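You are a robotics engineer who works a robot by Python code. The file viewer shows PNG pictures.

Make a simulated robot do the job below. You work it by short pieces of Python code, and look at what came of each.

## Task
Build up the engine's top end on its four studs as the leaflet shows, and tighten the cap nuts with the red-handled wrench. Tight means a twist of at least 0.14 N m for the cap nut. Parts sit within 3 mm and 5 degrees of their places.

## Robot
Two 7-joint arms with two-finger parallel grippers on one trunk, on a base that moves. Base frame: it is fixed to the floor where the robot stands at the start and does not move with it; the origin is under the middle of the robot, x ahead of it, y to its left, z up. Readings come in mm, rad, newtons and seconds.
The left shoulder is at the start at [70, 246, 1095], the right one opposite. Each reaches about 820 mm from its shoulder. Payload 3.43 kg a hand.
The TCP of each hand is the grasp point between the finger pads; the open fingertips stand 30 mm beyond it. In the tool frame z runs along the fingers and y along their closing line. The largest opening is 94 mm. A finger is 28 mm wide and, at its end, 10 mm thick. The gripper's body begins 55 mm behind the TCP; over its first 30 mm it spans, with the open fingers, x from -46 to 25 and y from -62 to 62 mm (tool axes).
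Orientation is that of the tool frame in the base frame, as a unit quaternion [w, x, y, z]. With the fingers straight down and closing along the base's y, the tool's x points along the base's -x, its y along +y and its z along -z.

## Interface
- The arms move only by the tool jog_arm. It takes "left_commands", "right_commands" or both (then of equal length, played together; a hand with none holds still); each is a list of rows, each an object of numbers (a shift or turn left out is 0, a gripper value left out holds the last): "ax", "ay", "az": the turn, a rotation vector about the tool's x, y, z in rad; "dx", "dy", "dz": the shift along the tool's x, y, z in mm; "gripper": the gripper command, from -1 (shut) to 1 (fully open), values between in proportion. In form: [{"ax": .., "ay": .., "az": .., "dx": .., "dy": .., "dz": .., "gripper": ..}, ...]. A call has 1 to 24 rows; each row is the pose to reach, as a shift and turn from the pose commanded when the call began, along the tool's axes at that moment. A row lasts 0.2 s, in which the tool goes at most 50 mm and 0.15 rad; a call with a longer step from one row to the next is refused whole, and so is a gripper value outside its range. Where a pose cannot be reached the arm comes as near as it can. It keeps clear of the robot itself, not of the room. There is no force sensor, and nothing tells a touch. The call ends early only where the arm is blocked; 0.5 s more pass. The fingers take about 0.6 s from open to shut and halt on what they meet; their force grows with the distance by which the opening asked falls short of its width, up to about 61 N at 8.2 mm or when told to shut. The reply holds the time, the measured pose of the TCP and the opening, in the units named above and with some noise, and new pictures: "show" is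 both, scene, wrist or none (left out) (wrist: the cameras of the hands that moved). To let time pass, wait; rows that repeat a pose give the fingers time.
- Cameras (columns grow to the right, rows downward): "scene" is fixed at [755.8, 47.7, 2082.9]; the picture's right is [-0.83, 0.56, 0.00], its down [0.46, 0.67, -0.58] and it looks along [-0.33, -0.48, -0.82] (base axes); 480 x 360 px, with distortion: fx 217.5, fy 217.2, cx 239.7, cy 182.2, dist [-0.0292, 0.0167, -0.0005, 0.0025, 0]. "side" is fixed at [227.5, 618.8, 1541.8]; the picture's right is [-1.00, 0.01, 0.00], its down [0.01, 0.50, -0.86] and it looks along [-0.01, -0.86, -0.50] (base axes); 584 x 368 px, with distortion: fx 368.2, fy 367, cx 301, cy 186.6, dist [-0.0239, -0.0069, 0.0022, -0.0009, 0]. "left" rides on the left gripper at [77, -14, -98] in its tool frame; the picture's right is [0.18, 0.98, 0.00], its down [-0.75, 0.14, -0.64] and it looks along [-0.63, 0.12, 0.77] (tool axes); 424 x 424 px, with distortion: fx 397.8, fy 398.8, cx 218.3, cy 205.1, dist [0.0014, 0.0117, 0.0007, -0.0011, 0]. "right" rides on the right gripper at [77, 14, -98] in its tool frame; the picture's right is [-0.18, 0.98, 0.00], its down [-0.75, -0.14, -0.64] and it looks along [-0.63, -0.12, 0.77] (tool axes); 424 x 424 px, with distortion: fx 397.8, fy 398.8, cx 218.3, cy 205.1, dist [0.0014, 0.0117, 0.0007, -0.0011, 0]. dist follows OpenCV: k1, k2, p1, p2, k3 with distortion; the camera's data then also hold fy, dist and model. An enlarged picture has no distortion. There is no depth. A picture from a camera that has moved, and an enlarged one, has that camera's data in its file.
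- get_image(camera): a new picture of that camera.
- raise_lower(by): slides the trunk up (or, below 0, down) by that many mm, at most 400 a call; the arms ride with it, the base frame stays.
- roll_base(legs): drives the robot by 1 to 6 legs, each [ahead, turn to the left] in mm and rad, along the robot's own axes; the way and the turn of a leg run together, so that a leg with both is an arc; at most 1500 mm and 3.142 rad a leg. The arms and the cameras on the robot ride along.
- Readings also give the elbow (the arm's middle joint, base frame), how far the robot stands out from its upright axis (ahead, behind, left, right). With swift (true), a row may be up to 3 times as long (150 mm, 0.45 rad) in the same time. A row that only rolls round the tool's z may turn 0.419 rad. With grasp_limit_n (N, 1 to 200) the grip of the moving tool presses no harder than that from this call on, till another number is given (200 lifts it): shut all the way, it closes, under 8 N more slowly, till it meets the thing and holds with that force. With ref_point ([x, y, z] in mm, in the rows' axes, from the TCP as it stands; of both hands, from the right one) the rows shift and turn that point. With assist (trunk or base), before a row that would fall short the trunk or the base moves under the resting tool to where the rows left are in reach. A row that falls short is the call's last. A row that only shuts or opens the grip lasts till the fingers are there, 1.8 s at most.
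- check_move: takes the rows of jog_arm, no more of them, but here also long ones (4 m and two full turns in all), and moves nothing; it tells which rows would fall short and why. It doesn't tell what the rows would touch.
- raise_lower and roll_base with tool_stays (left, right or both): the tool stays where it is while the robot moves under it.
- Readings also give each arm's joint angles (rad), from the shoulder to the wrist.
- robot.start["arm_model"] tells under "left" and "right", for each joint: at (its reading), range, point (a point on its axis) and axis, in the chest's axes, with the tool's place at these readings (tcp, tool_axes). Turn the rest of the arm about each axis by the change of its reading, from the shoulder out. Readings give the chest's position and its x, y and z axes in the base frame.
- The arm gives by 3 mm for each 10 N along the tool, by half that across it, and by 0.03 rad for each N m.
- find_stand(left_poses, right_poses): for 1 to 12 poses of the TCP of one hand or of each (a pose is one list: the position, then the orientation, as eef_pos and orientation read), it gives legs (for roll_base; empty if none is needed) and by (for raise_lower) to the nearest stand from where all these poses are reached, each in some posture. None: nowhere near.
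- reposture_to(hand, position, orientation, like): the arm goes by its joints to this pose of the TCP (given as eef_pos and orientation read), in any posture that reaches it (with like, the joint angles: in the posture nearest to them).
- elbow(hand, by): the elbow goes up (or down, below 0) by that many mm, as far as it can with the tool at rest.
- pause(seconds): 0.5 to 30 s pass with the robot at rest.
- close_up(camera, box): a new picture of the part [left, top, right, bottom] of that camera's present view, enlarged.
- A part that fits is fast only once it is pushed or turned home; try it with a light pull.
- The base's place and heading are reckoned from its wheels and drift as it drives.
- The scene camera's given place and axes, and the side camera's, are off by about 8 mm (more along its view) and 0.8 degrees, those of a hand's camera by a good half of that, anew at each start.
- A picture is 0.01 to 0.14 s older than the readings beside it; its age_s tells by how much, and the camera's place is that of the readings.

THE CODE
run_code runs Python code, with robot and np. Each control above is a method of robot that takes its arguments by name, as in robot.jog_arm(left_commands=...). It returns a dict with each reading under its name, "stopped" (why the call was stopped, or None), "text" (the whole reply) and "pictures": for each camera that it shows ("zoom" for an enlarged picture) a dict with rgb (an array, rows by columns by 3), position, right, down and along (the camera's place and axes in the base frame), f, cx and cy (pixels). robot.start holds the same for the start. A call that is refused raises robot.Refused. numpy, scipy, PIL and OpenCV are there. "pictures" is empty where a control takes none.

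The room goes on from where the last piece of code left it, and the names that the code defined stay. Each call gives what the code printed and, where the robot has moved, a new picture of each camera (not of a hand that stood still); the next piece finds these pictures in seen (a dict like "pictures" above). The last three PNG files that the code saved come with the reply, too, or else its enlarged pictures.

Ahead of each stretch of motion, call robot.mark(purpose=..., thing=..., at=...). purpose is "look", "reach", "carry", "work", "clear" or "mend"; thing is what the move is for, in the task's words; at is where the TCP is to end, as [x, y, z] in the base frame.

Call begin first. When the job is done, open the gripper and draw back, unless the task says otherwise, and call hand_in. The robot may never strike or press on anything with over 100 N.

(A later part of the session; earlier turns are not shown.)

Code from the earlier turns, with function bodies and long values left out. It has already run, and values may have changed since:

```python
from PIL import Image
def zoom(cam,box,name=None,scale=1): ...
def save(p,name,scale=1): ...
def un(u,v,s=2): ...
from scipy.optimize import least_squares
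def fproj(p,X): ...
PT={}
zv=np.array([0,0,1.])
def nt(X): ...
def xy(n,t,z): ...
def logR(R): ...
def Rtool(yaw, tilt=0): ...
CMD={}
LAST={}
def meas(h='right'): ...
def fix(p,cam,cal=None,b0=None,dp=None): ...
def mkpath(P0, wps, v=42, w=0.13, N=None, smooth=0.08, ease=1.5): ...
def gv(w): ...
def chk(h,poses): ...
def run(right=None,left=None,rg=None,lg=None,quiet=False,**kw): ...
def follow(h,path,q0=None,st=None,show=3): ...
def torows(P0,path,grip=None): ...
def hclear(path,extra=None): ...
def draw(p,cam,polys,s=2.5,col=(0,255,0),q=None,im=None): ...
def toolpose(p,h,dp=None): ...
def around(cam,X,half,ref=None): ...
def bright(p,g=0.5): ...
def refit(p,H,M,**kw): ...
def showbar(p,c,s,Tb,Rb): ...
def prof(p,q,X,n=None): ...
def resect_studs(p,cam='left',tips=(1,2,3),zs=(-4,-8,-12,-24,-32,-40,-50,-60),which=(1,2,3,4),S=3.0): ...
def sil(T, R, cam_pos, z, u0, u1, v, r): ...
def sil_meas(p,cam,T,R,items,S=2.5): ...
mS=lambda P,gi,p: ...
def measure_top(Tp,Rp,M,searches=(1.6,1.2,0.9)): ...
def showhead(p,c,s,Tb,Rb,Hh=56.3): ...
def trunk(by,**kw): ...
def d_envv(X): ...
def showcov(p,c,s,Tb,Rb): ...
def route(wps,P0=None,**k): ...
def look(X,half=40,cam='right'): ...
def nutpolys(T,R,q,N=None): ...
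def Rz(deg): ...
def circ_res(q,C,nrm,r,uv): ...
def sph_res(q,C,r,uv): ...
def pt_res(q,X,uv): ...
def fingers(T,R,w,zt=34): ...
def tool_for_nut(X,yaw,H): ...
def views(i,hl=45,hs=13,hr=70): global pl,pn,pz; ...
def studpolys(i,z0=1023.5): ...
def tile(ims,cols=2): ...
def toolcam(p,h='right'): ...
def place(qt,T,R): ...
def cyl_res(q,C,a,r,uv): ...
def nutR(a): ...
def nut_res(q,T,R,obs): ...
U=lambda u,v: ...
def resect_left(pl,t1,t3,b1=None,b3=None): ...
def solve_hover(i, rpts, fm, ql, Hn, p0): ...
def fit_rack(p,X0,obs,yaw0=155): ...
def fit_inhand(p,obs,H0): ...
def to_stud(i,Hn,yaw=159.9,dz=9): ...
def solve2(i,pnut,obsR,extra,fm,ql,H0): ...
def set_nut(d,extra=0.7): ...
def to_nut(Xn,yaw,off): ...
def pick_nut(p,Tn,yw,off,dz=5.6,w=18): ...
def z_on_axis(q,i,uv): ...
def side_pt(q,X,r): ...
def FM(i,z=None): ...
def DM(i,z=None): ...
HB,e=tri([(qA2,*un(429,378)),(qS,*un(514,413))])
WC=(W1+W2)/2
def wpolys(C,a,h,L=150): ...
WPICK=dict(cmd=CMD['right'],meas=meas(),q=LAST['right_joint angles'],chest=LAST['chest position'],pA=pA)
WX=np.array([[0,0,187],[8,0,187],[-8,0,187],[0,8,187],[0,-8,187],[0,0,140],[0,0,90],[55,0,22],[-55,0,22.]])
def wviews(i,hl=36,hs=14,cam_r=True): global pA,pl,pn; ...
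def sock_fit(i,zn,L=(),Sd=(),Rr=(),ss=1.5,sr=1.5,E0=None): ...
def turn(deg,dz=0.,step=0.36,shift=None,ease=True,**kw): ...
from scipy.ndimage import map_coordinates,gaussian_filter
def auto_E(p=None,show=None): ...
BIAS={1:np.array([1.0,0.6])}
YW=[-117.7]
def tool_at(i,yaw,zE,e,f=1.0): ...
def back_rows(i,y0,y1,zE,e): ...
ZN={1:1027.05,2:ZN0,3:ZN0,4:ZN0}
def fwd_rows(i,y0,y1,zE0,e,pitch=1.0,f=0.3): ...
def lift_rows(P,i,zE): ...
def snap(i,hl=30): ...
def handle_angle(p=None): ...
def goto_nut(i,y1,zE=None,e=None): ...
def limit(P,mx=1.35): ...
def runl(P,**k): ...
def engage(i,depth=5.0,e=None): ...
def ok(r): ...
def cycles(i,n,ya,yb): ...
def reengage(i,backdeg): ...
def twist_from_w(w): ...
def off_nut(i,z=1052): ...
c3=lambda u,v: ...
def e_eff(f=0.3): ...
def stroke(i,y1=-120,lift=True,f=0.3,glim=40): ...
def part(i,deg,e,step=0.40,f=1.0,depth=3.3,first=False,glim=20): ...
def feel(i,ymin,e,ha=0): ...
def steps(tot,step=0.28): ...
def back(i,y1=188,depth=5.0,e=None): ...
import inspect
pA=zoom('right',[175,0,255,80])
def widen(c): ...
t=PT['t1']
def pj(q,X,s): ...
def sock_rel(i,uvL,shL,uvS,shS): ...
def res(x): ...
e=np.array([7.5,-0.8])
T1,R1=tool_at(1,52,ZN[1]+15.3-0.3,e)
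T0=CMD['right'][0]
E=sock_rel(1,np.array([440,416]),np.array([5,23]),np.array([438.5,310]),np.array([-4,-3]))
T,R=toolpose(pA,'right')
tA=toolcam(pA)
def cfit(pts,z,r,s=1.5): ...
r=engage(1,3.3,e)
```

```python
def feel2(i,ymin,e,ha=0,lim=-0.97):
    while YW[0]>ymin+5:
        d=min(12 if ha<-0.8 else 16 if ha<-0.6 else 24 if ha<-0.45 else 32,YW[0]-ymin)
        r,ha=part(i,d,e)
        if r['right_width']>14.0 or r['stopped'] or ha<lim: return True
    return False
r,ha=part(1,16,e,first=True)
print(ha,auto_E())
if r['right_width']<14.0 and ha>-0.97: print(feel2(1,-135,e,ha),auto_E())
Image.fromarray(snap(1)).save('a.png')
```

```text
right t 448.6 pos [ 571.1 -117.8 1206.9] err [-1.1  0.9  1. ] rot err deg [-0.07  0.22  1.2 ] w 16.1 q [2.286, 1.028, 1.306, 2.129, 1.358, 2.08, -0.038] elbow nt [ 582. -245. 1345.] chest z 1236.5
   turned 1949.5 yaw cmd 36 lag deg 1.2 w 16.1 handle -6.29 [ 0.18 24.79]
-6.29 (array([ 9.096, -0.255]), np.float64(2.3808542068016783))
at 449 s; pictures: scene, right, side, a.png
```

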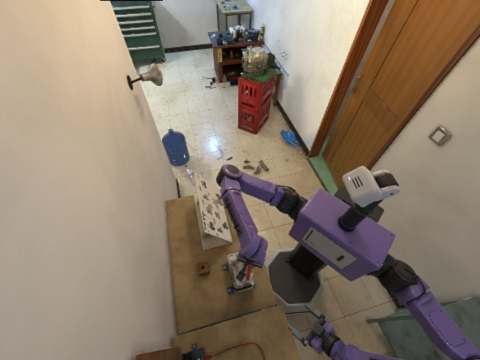

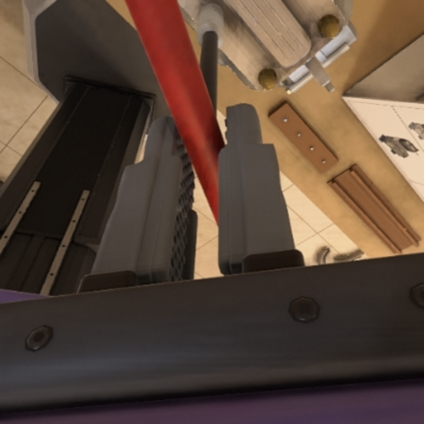

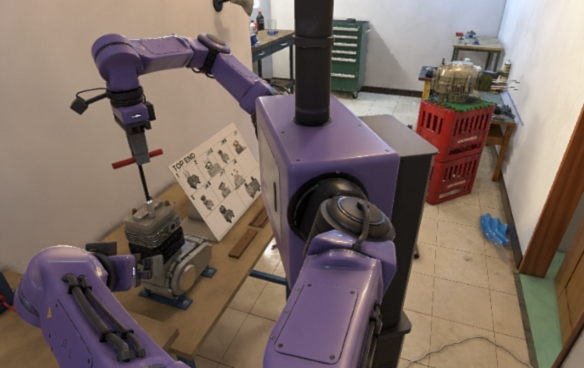

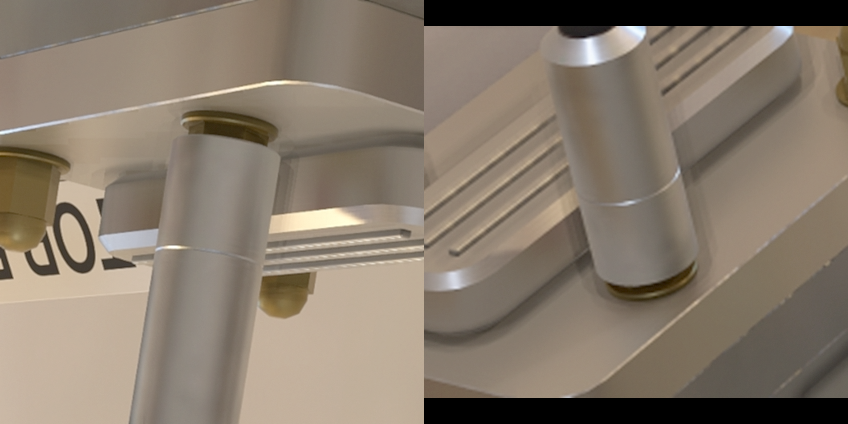

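```python
print(WPICK,HB,WC,nt(HB),nt(CMD['right'][0]))
print([xy(*p) for p in[(640,55,1258),(730,-5,1235),(790,-50,1130)]])
```

```text
{'cmd': (array([ 726.982, -329.541,  919.268]), array([[ 0.096,  0.995,  0.008],
       [ 0.995, -0.096,  0.02 ],
       [ 0.02 ,  0.006, -1.   ]])), 'meas': (array([ 729. , -329.3,  920.9]), array([[ 0.096,  0.995,  0.006],
       [ 0.995, -0.096,  0.017],
       [ 0.017,  0.005, -1.   ]])), 'q': [1.122, 1.278, 1.714, 1.578, 1.009, 1.51, -1.37], 'chest': [151.3, -12.6, 1253.7], 'pA': {'position': array([ 749.3, -255. , 1018.7]), 'right': array([ 0.961, -0.278,  0.002]), 'down': array([-0.217, -0.747,  0.628]), 'along': array([-0.173, -0.604, -0.778]), 'f': 1204.5, 'cx': 267.1, 'cy': 620.0, 'age_s': 0.044, 'rgb': array([[[121,  85,  52],
        [122,  87,  53],
        [121,  86,  52],
        ...,
        [ 72,  50,  28],
        [ 72,  52,  28],
        [ 75,  54,  30]],

       [[122,  86,  53],
        [122,  86,  52],
        [122,  86,  52],
        ...,
        [ 72,  51,  29],
        [ 72,  51,  28],
        [ 73,  52,  28]],

       [[124,  87,  55],
        [123,  87,  54],
        [122,  87,  53],
        ...,
        [ 73,  51,  29],
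        [ 73,  52,  29],
        [ 72,  51,  28]],

       ...,

       [[125,  89,  54],
        [125,  89,  54],
        [125,  89,  55],
        ...,
        [125,  86,  52],
        [124,  85,  50],
        [124,  85,  50]],

       [[125,  89,  54],
        [127,  91,  56],
        [126,  90,  56],
        ...,
        [126,  86,  52],
        [125,  85,  51],
        [126,  86,  51]],

       [[124,  89,  54],
        [126,  91,  55],
        [125,  91,  55],
        ...,
        [124,  84,  51],
        [126,  86,  51],
        [125,  85,  50]]], shape=(424, 424, 3), dtype=uint8), '_R0': array([[ 0.961, -0.217, -0.173],
       [-0.278, -0.747, -0.604],
       [ 0.002,  0.628, -0.778]]), '_tp': (array([ 77. ,  14.3, -97.9]), array([[ 0.098,  0.995,  0.006],
       [ 0.995, -0.098,  0.016],
       [ 0.016,  0.005, -1.   ]]))}} [ 726.836 -326.661  787.736] [ 727.939 -328.762  898.948] [794.728 -58.369 787.736] [ 578.237   84.186 1205.906]
[array([ 620.214, -167.21 , 1258.   ]), array([ 684.266, -254.373, 1235.   ]), array([ 725.256, -317.181, 1130.   ])]
at 449 s; pictures: none, as the robot has not moved
```

```python
Rw=Rtool(84.8)
Th=np.r_[HB[:2]-(Rw@np.array([8.0,-0.4,0]))[:2],HB[2]+180+14]
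robot.mark(purpose='carry',thing='red-handled wrench, back to its block',at=[float(Th[0]),float(Th[1]),924.0])
r=off_nut(1,1056);ok(r)
print(auto_E(),handle_angle(),YW)
print(WX.min(0),WX.max(0),WX.shape)
WX2=WX+np.array([8,0,3.5])
path=mkpath(CMD['right'],[(xy(640,55,1250),Rtool(60)),(xy(730,-5,1225),Rtool(75)),(xy(785,-50,1120),Rw),(Th+[0,0,45],Rw),(Th,Rw)],v=42)
print(len(path),hclear(path,WX2));follow('right',path);print(chk('right',path))
```

```text
twist 6.5 aligned yaw 51.1
right t 450.1 pos [ 570.4 -117.2 1238.4] err [-1.8  1.5  2.4] rot err deg [ 0.15 -0.06 -0.1 ] w 13.3 q [2.356, 1.0, 1.311, 2.08, 1.388, 2.143, -0.274] elbow nt [ 576. -243. 1360.] chest z 1236.5
(array([9.806, 1.094]), np.float64(2.463682949515046)) (np.float64(-0.12), array([-0.02, 25.57]), np.float64(-0.06), np.float64(0.85)) [np.float64(48.0)]
[-55.  -8.  22.] [ 55.   8. 187.] (9, 3)
13 [ 5. 11. 10. 18. 46. 69. 87. 86. 75. 76. 49. 14.  1.]
0 [ 2.38  1.02  1.27  2.05  1.37  2.16 -0.37] m 0.46 c 174 dq 0.10 elbow [ 575. -249. 1358.]
3 [ 2.47  1.12  1.07  1.86  1.21  2.23 -1.05] m 0.50 c 184 dq 0.21 elbow [ 565. -278. 1344.]
6 [ 2.43  1.23  0.91  1.75  1.15  2.08 -1.41] m 0.53 c 193 dq 0.08 elbow [ 563. -297. 1316.]
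9 [ 2.27  1.3   0.82  1.71  1.18  1.78 -1.46] m 0.70 c 164 dq 0.11 elbow [ 566. -306. 1284.]
12 [ 2.04  1.29  0.83  1.66  1.23  1.52 -1.37] m 0.85 c 148 dq 0.05 elbow [ 574. -299. 1265.]
every row is in reach
at 450 s; pictures: scene, right, side, 1278_zoom.png, 1279_zoom.png
```

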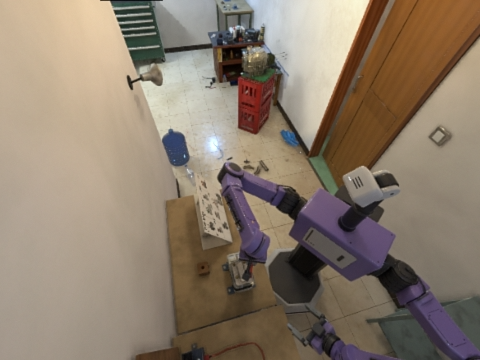

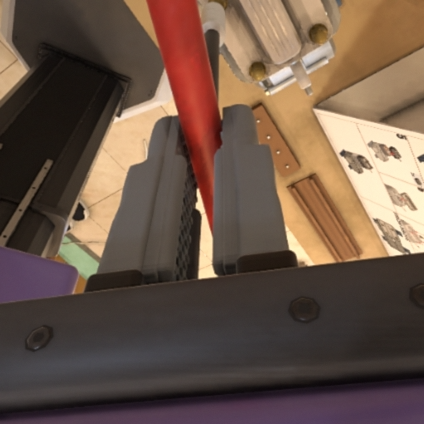

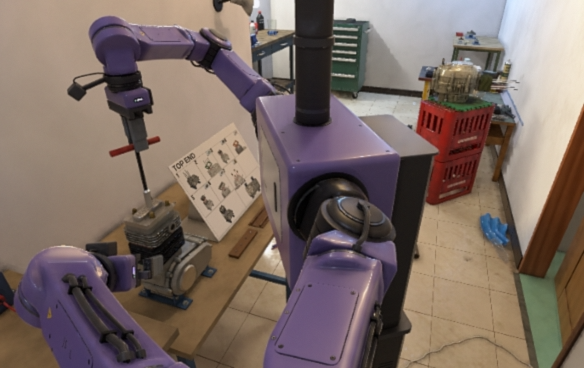

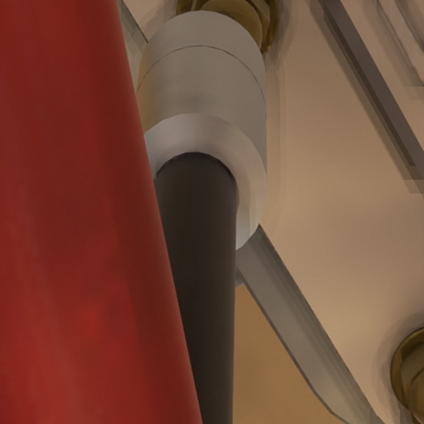

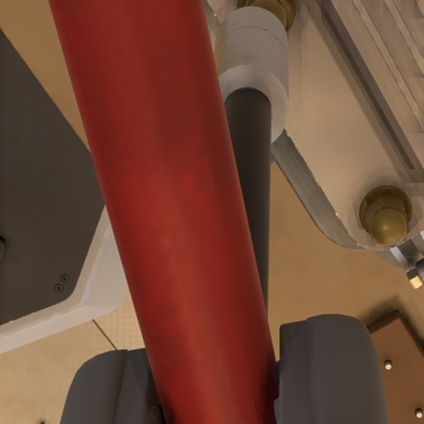

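```python
ims=[]
for i in(1,2,3,4):
    p=around('side',PT['t%d'%i]+[0,0,-1],6);q=fix(p,'side');t=PT['t%d'%i]
    print(i,p['rgb'].shape,[pj(q,np.r_[t[:2],1022.5+h],1).round(1) for h in(0.5,15.3)])
    ims.append(bright(p,0.65)['rgb'][:,100:484])
Image.fromarray(np.vstack([np.hstack(ims[:2]),np.hstack(ims[2:])])).resize((1152,1104),Image.LANCZOS).save('a.png')
C=np.mean([PT['t%d'%i] for i in(1,2,3,4)],0)
p=around('left',C,75);save(bright(p,0.7),'b.png',2.4)
p=around('scene',C,14);save(bright(p,0.8),'c.png',2)
```

```text
1 (372, 584, 3) [array([295. , 221.3]), array([276.2, 145.3])]
2 (372, 584, 3) [array([304.9, 218.9]), array([284.1, 143.7])]
3 (372, 584, 3) [array([294.4, 214.3]), array([278.4, 140.7])]
4 (372, 584, 3) [array([298.5, 217.4]), array([280.7, 144.4])]
at 450 s; pictures: a.png, b.png, c.png
```

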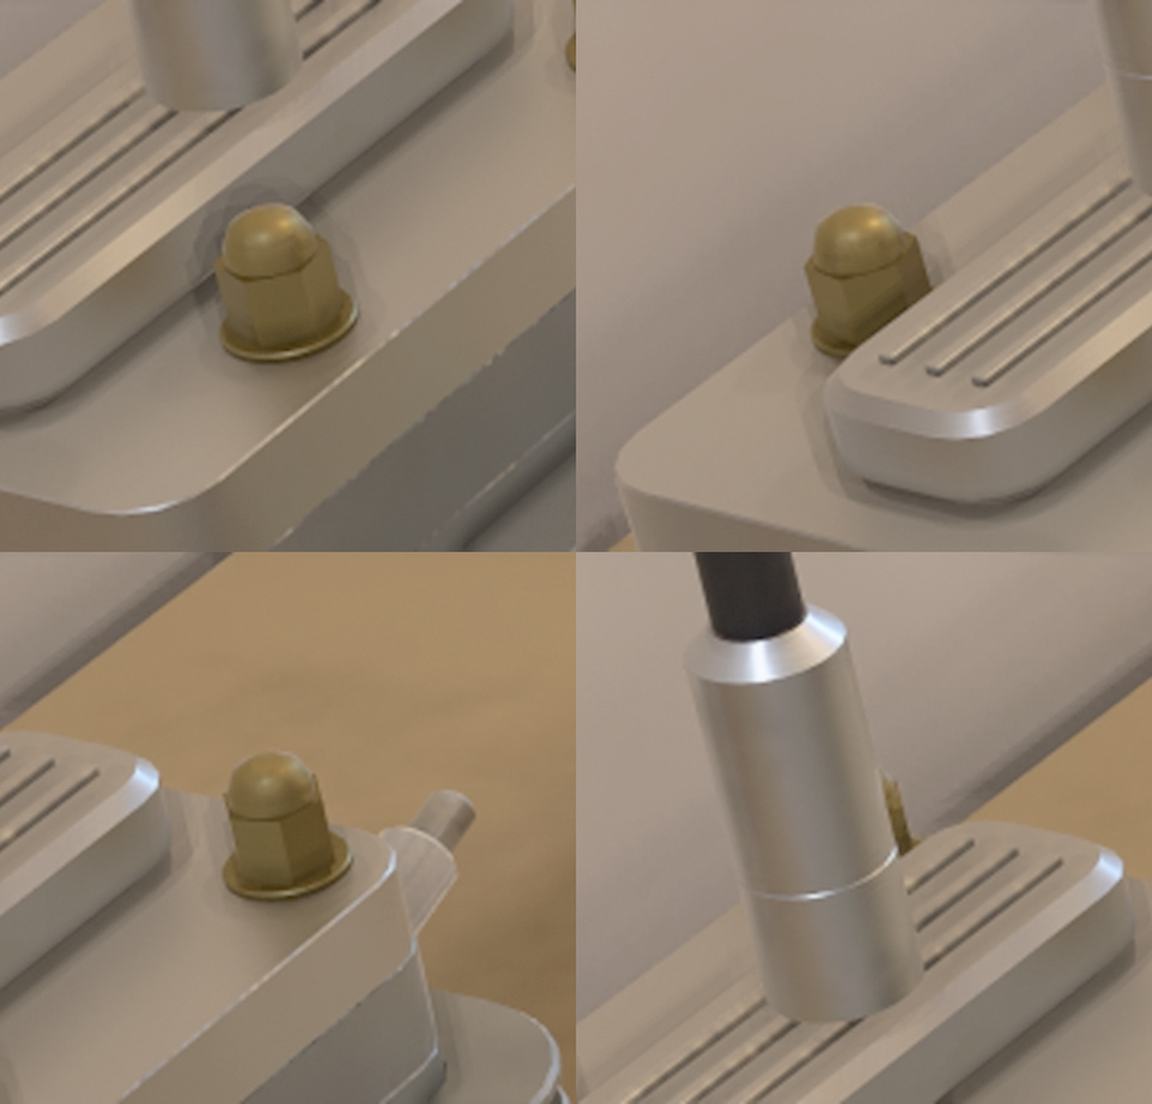

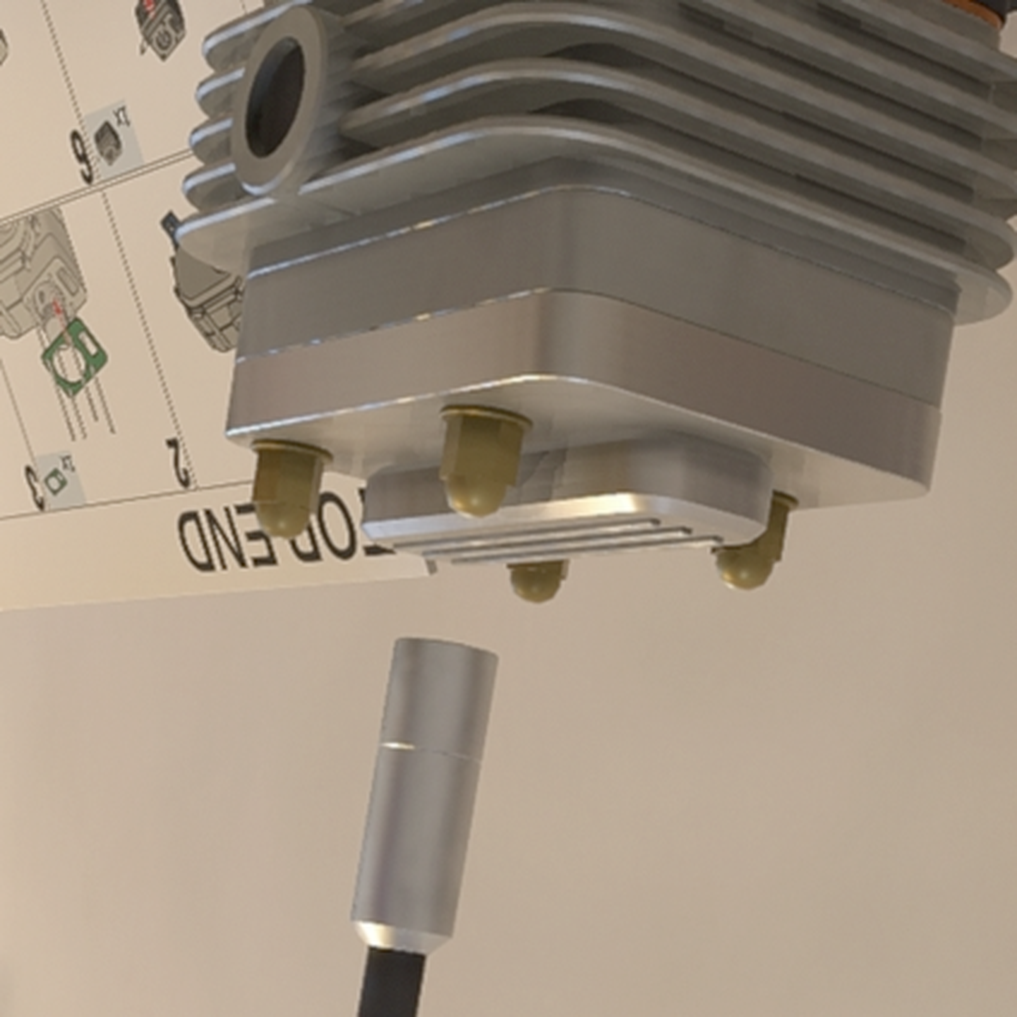

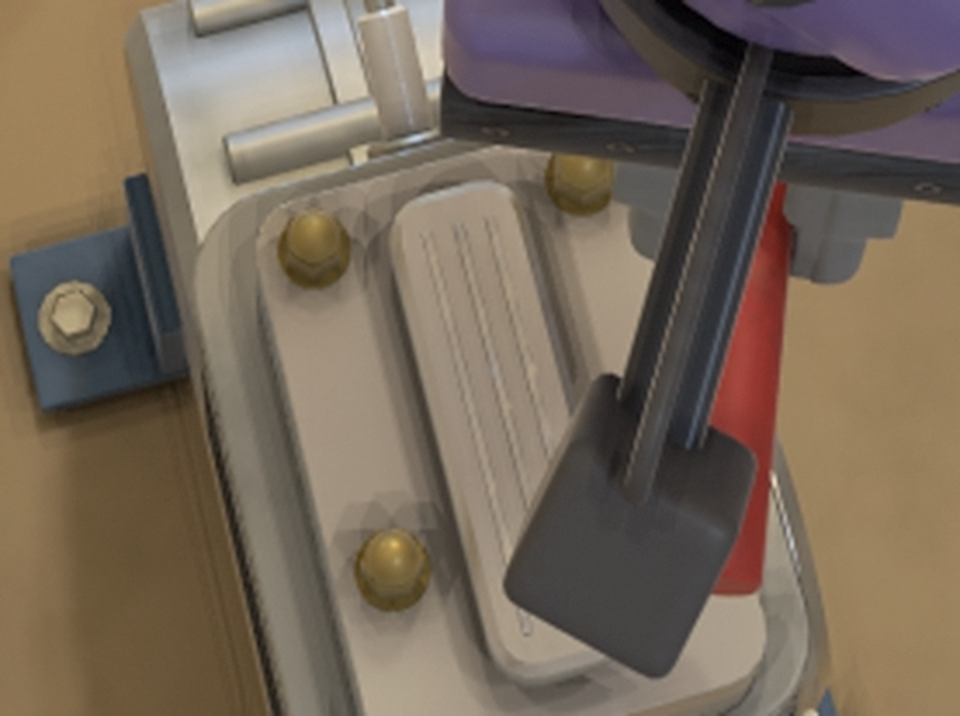

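```python
p=around('left',C+[0,0,2],62);q=fix(p,'left');save(bright(p,0.7),'b.png',2.4)
im=p['rgb'].astype(float);yel=gaussian_filter((im[...,0]+im[...,1]-2*im[...,2])/(im.sum(2)+10),0.6)
for i in(1,3,4,2):
    t=PT['t%d'%i];c=np.array(fproj(q,np.array([np.r_[t[:2],1022.5+10.5]]))[0]);up=np.array(fproj(q,np.array([np.r_[t[:2],1022.5+11.5]]))[0])-c;k=np.linalg.norm(up);up/=k
    s=np.arange(0,50,0.1);pr=map_coordinates(yel,(c[None]+s[:,None]*up+np.array([1.5,0]))[:,::-1].T,order=1);g=np.gradient(pr);j=g.argmin()
    print(i,c.round(1),'px/mm',round(k,2),'top at mm',round(s[j]/k,2),'px',round(s[j],1),'minus r',round(s[j]-4.8*k,1))
```

```text
1 [194.4 186.5] px/mm 3.46 top at mm 6.24 px 21.6 minus r 5.0
3 [ 96.5 200.1] px/mm 3.08 top at mm 10.52 px 32.4 minus r 17.6
4 [224.4 233.8] px/mm 2.89 top at mm 6.08 px 17.6 minus r 3.7
2 [330.5 224.9] px/mm 3.23 top at mm 6.26 px 20.2 minus r 4.7
at 450 s; pictures: b.png
```

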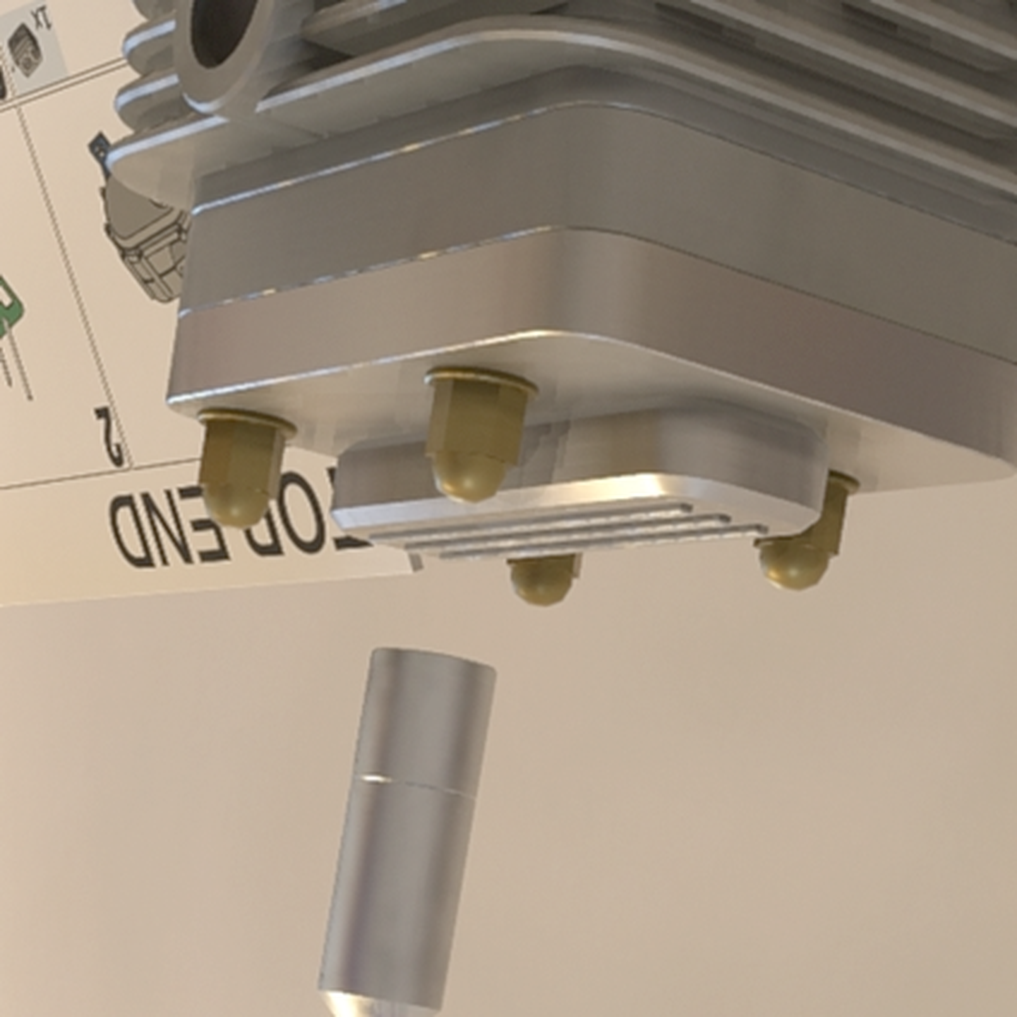

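```python
e=np.array([8.2,0.5])
Th=np.r_[HB[:2]-(Rw@np.r_[e,0])[:2],HB[2]+180+12]
path=mkpath(CMD['right'],[(xy(640,55,1250),Rtool(60)),(xy(730,-5,1225),Rtool(75)),(xy(785,-50,1120),Rw),(Th+[0,0,45],Rw),(Th,Rw)],v=42)
r=run(right=path,grasp_limit_n=50);ok(r);YW[0]=84.8
print(auto_E(),handle_angle())
pA=zoom('right',[175,0,255,80]);save(bright(pA,0.6),'c.png',1.5)
pn=around('side',HB+[0,0,10],16);save(bright(pn,0.7),'b.png',1.5)
ps=around('scene',HB+[0,0,10],9);save(bright(ps,0.7),'a.png',1.5)
```

```text
right t 453.3 pos [ 726.3 -333.9  981.1] err [0.7 0.9 1.4] rot err deg [-0.41 -0.06  0.09] w 13.0 q [2.042, 1.288, 0.827, 1.669, 1.225, 1.517, -1.37] elbow nt [ 572. -300. 1270.] chest z 1236.5
(array([9.877, 1.165]), np.float64(2.4999241699963997)) (np.float64(-0.12), array([-0.07, 25.83]), np.float64(0.01), np.float64(0.67))
at 453 s; pictures: scene, right, side, c.png, b.png, a.png
```

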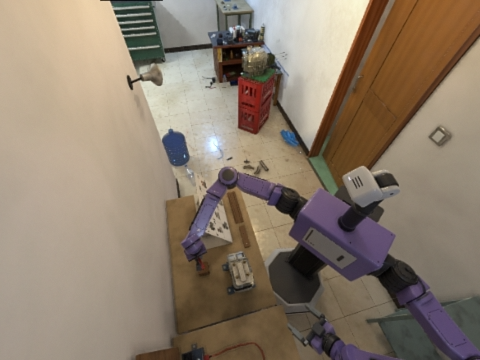

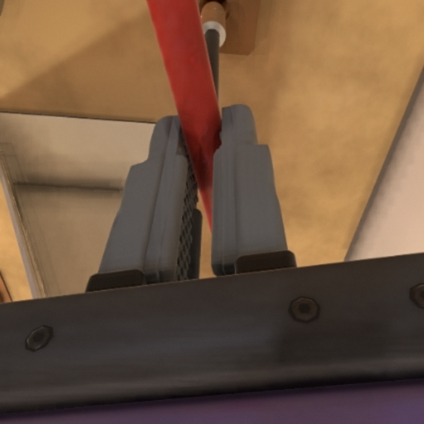

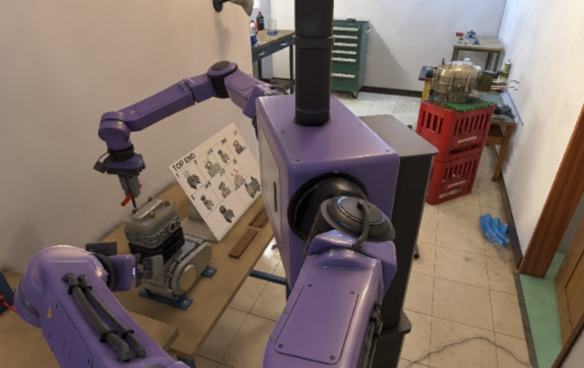

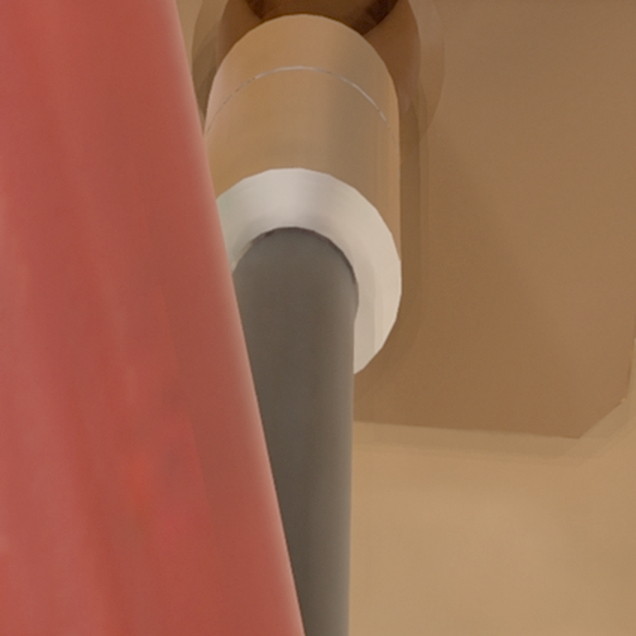

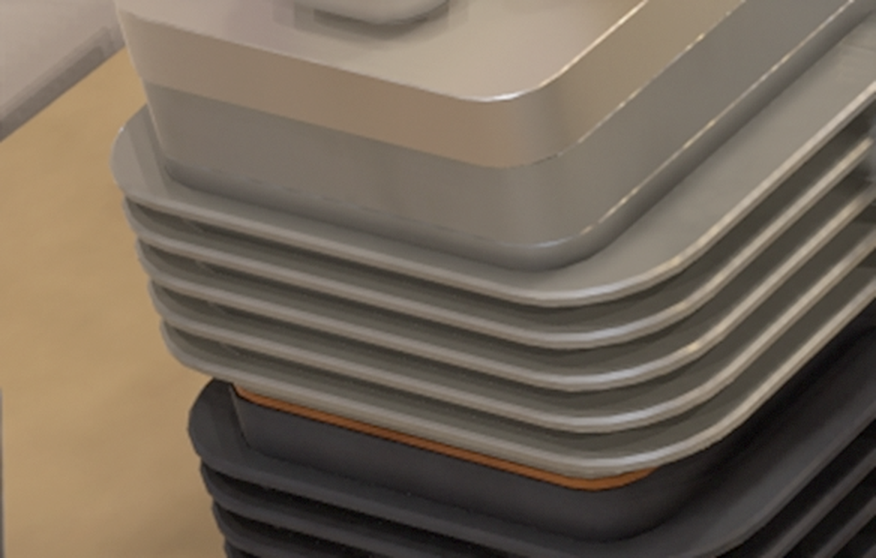

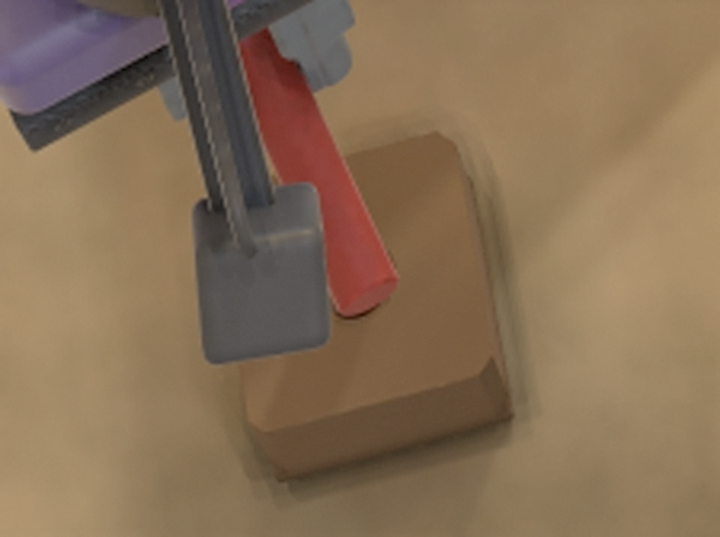

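```python
pA=zoom('right',[185,0,265,80]);tA=toolcam(pA);T,R=toolpose(pA,'right')
im=pA['rgb'].astype(float);im=np.clip((im/ np.percentile(im[:200,150:],99))**0.8*235,0,255).astype(np.uint8)
Image.fromarray(im).resize((1060,1060),Image.LANCZOS).save('c.png')
print(T,R.T@(HB-T))
th=np.linspace(0,2*np.pi,60)[:,None];Hc=R.T@(HB-T);ax=R.T@zv
cir=lambda c,r:c+r*np.hstack([np.cos(th),np.sin(th),0*th])
pp=dict(tA);pp['rgb']=im
save(draw(pp,[cir(Hc,10.6),cir(Hc,8.7),cir(np.array([8.5,0.9,180.9]),8)],2.5,('q',)) if False else pp,'b.png',1)
for c_,r_ in((Hc,10.6),(Hc,8.7),(np.array([8.5,0.9,180.9]),8)):
    u=(np.array(fproj(tA,cir(c_,r_)))+0.5)*2.5;print(u.min(0).round(),u.max(0).round())
```

```text
[ 724.638 -335.295  981.172] [ 10.293   1.052 193.365]
[ 164. -132.] [580. 320.]
[201. -90.] [542. 281.]
[210.  27.] [534. 375.]
at 453 s; pictures: c.png, b.png
```

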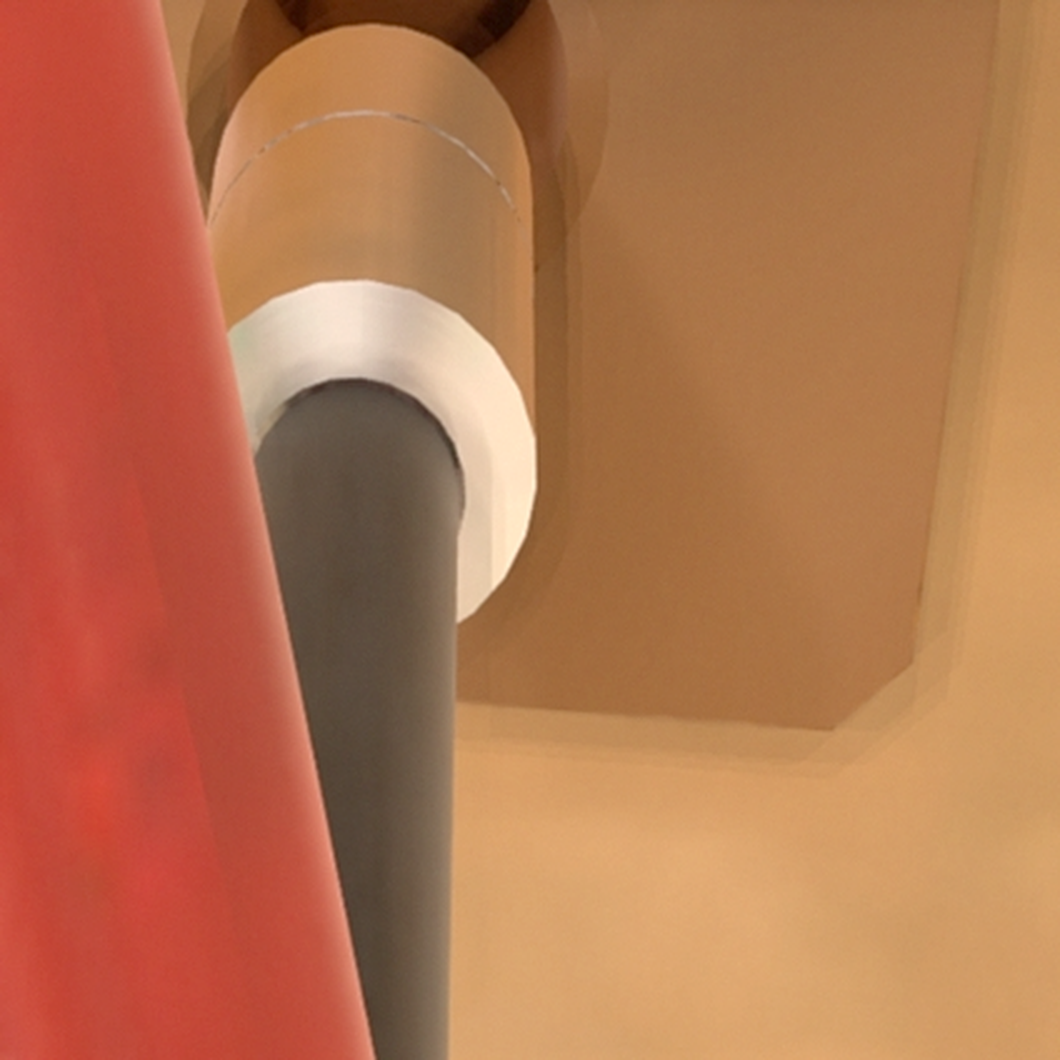

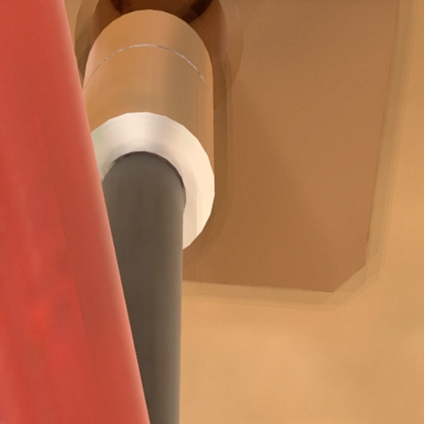

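```python
h1=cfit([(188,105),(192,60),(205,15),(608,100),(603,50),(590,10),(600,160),(585,205),(195,165),(205,195)],193.4,10.6,2.5)
h2=cfit([(228,90),(235,35),(248,5),(568,90),(562,35),(550,3),(560,150)],195.4,8.7,2.5)
h3=cfit([(277,3),(298,27),(476,56),(510,32),(531,4)],237,8.7,2.5)
m=cfit([(375,24),(310,36),(260,73),(225,130),(440,42),(490,82),(522,135)],180.9,8,2.5)
sh=cfit([(360,280),(300,287),(245,320),(410,290),(460,318),(510,378),(534,445),(535,490),(515,565),(475,612)],139.1,8,2.5)
print(h1,h2,h3,m,sh)
print(R.T@-zv, np.degrees(logR(meas()[1]@Rw.T)))
```

```text
(array([9.61, 2.3 ]), np.float64(0.17)) (array([9.92, 2.4 ]), np.float64(0.06)) (array([9.61, 2.22]), np.float64(0.09)) (array([8.54, 0.95]), np.float64(0.09)) (array([8.15, 0.55]), np.float64(0.2))
[ 0.008 -0.002  1.   ] [-0.408 -0.063  0.094]
at 453 s; pictures: none, as the robot has not moved
```

```python
T0,R0_=CMD['right'];d=R0_@np.array([1.25,1.45,0])
r=run(right=[(T0+0.7*d+[0,0,-4],R0_),(T0+d+[0,0,-9.5],R0_)]);ok(r)
def hole_view():
    global pA,tA,T,R
    pA=zoom('right',[185,0,265,80]);tA=toolcam(pA);T,R=toolpose(pA,'right')
    im=pA['rgb'].astype(float);im=np.clip((im/ np.percentile(im[:200,150:],99))**0.8*235,0,255).astype(np.uint8)
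    Image.fromarray(im).resize((1060,1060),Image.LANCZOS).save('c.png');print(T,R.T@(HB-T))
hole_view()
```

```text
right t 454.2 pos [ 728.9 -331.5  972.4] err [1.7 2.2 2.2] rot err deg [-0.41 -0.06  0.09] w 13.0 q [2.018, 1.272, 0.827, 1.658, 1.241, 1.485, -1.354] elbow nt [ 576. -296. 1264.] chest z 1236.5
[ 727.837 -332.947  972.8  ] [  7.406  -1.792 185.016]
at 454 s; pictures: scene, right, side, c.png
```

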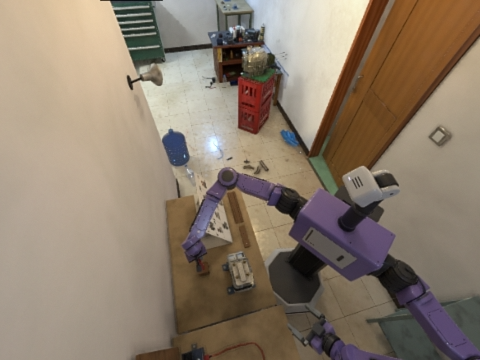

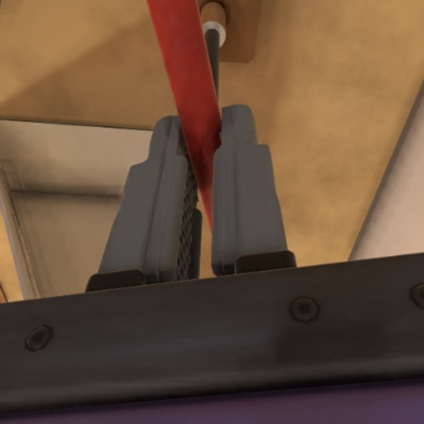

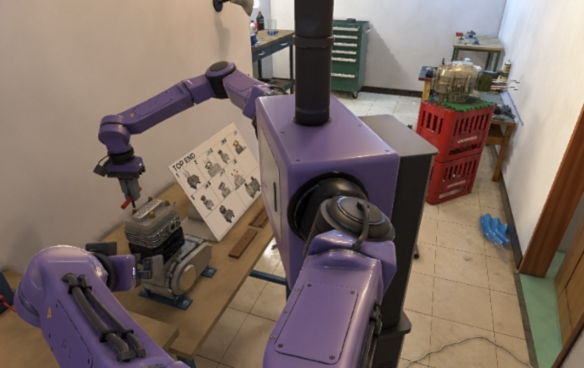

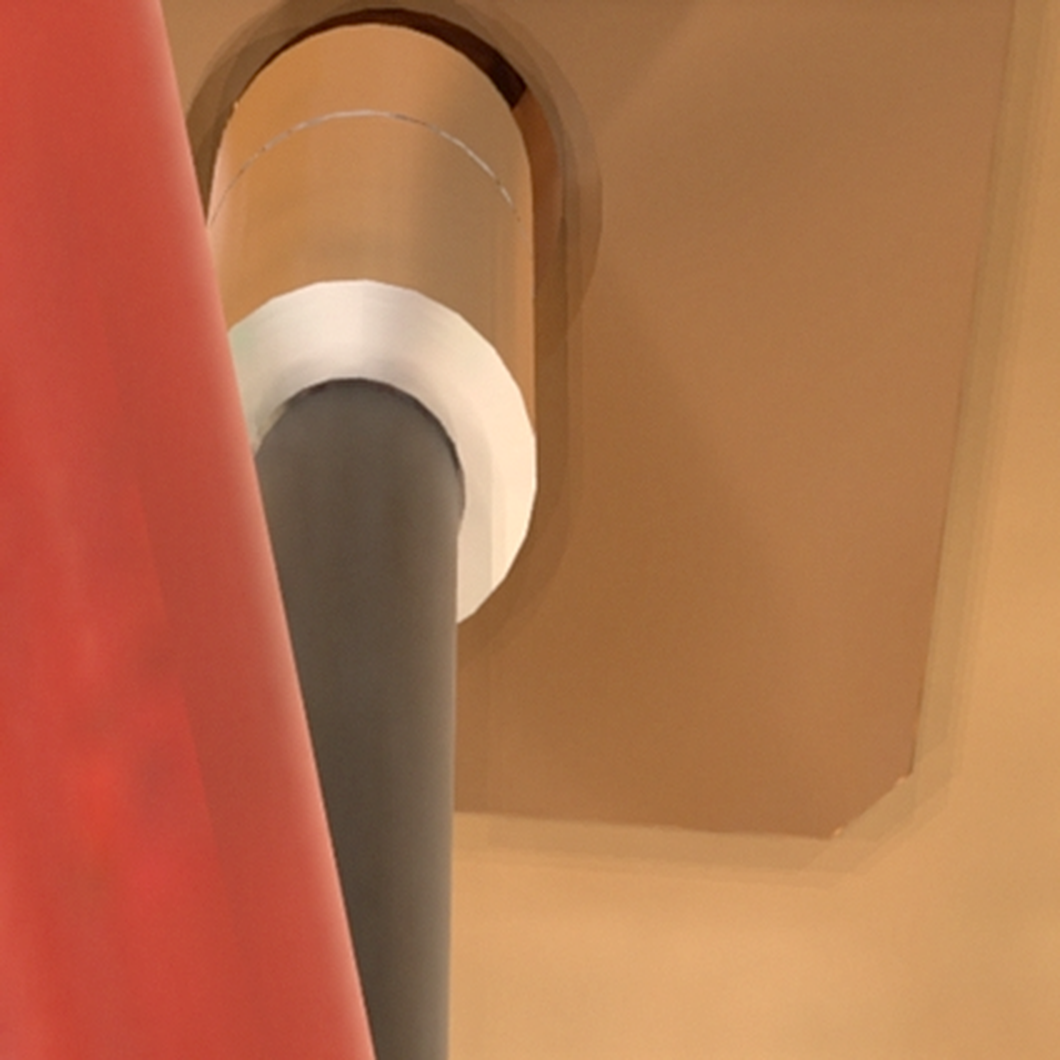

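```python
h2=cfit([(385,8),(320,22),(270,55),(450,20),(500,52),(545,115),(565,195)],187.0,8.7,2.5);print(h2)
T0,R0_=CMD['right'];dd=np.clip(0.6*(h2[0]-np.array([8.4,0.8])),-0.6,0.6);d=R0_@np.r_[dd,0];print(dd)
r=run(right=[(T0+d+[0,0,-z],R0_) for z in(2.5,6,11,20,31,40,45,47.4)]);ok(r)
print(auto_E(),handle_angle());hole_view()
```

```text
(array([7.14, 1.47]), np.float64(0.13))
[-0.6    0.402]
right t 456.0 pos [ 727.3 -333.7  925.5] err [-0.2  0.6  2.7] rot err deg [-0.33 -0.15  0.09] w 13.0 q [1.899, 1.229, 0.819, 1.609, 1.29, 1.332, -1.299] elbow nt [ 587. -280. 1258.] chest z 1236.5
(array([9.877, 1.094]), np.float64(2.380080457779823)) (np.float64(0.0), array([-0.05, 25.57]), np.float64(-0.28), np.float64(1.02))
[ 727.669 -333.62   924.185] [  8.118  -1.762 136.376]
at 456 s; pictures: scene, right, side, c.png
```

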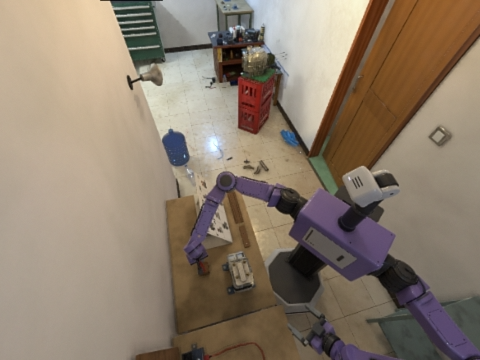

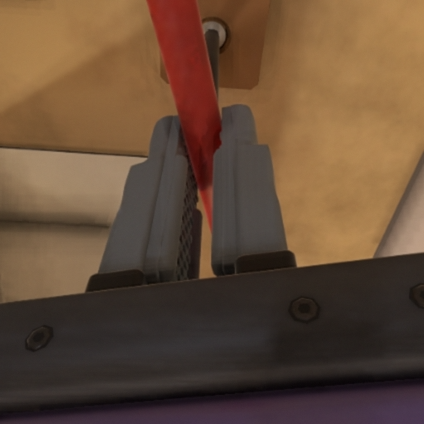

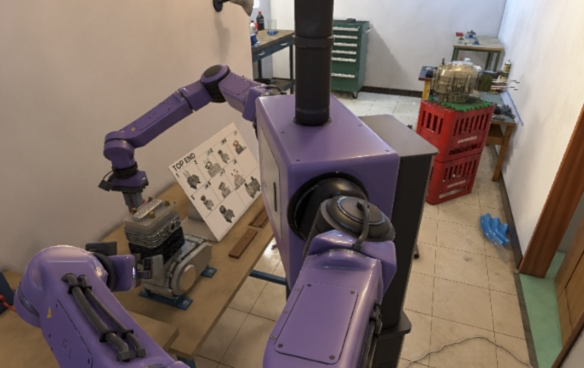

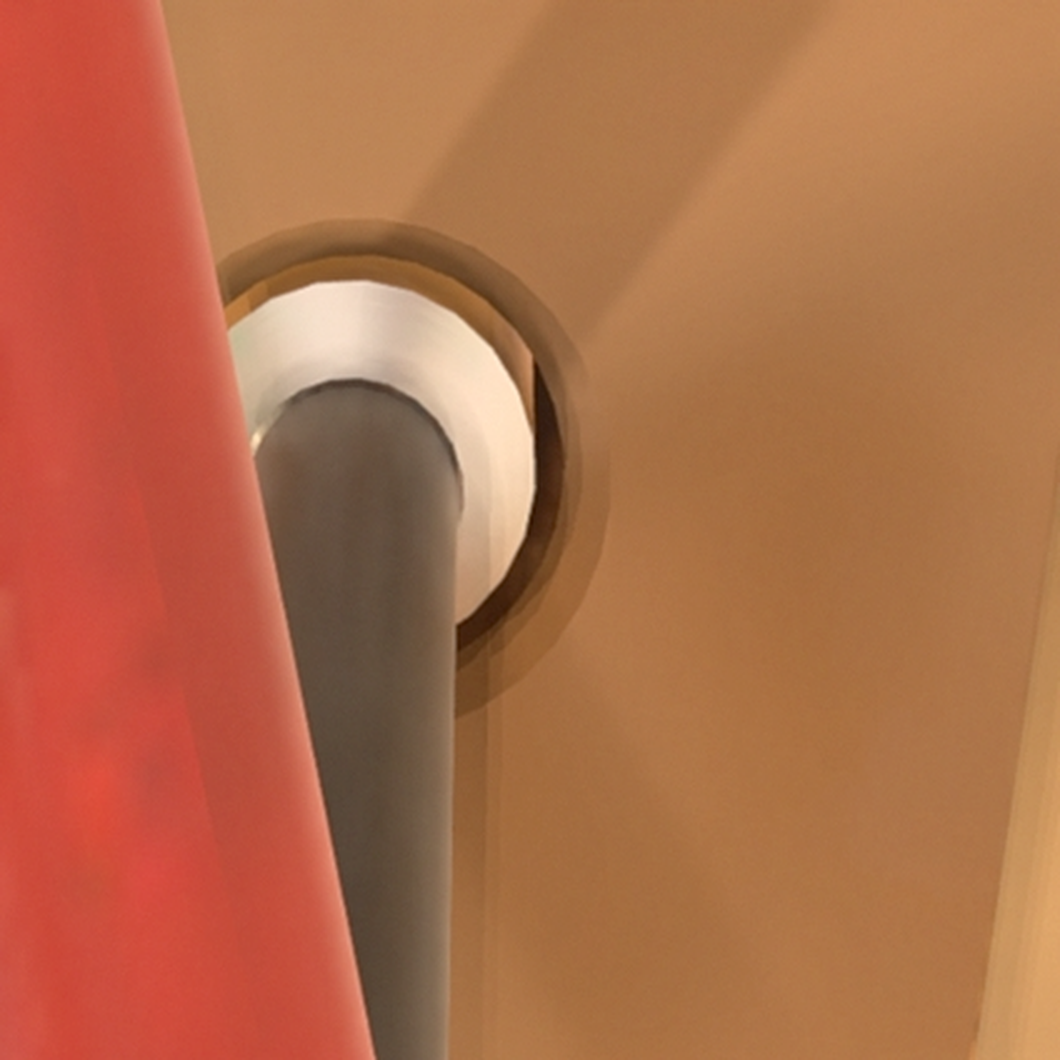

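```python
T0,R0_=CMD['right'];Te=T0+[0,0,150]
robot.mark(purpose='clear',thing='red-handled wrench',at=[float(v) for v in Te])
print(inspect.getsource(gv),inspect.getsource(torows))
up=mkpath(CMD['right'],[(Te,R0_)],v=36)
print(len(up),hclear(up),chk('right',up))
path=[(T0,R0_)]*3+up
rg=[gv(26),gv(40),gv(48)]+[min(1.0,gv(min(94,52+9*k))) for k in range(len(up))];rg[-1]=1.0
r=run(right=path,rg=rg,grasp_limit_n=200)
pw=zoom('right',[130,0,330,200]);save(bright(pw,0.7),'c.png',1.5)
```

```text
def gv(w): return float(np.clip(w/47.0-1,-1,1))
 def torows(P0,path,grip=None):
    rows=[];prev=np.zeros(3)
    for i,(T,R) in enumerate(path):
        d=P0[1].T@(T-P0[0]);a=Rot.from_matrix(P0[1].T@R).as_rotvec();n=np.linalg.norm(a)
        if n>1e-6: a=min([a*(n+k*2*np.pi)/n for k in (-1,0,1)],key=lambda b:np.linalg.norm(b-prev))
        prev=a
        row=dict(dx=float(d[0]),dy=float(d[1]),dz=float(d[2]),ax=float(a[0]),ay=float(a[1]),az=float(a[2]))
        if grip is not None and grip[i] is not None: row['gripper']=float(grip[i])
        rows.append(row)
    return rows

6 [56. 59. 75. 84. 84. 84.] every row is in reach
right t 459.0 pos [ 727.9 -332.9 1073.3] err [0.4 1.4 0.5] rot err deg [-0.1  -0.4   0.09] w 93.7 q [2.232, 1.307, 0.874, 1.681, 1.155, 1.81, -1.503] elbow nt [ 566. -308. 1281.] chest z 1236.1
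at 459 s; pictures: scene, right, side, c.png
```

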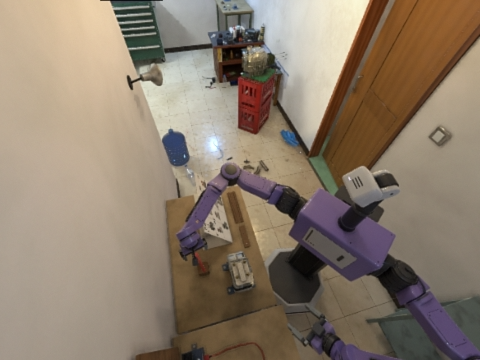

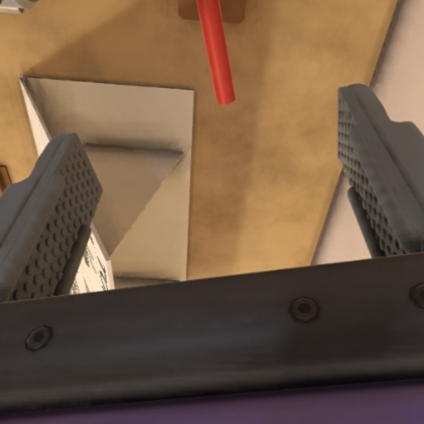

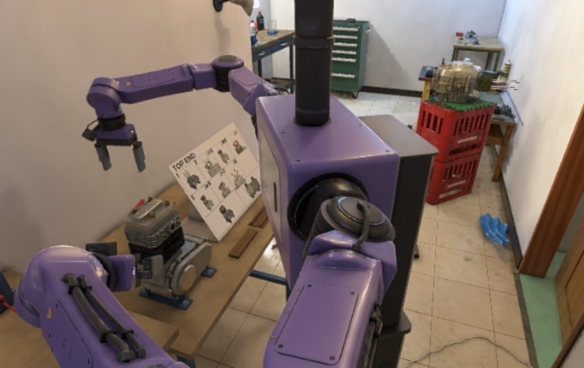

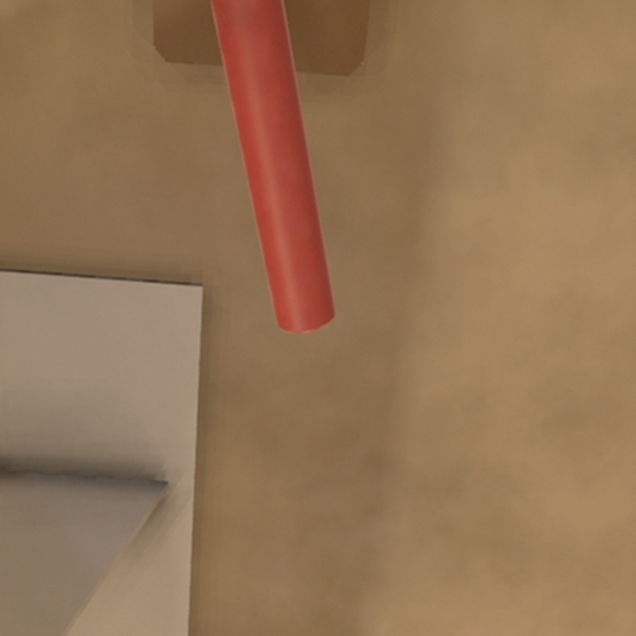

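```python
p=zoom('scene',[160,190,320,310]);save(bright(p,0.8),'a.png',2.4)
p=zoom('side',[90,180,280,320]);save(bright(p,0.7),'b.png',2)
p=zoom('side',[165,118,270,245]);save(bright(p,0.8),'c.png',2.6)
print(LAST['left_width'],LAST['right_width'],meas('left')[0])
```

```text
94.1 93.7 [ 517.9  155.1 1115.5]
at 459 s; pictures: a.png, b.png, c.png
```

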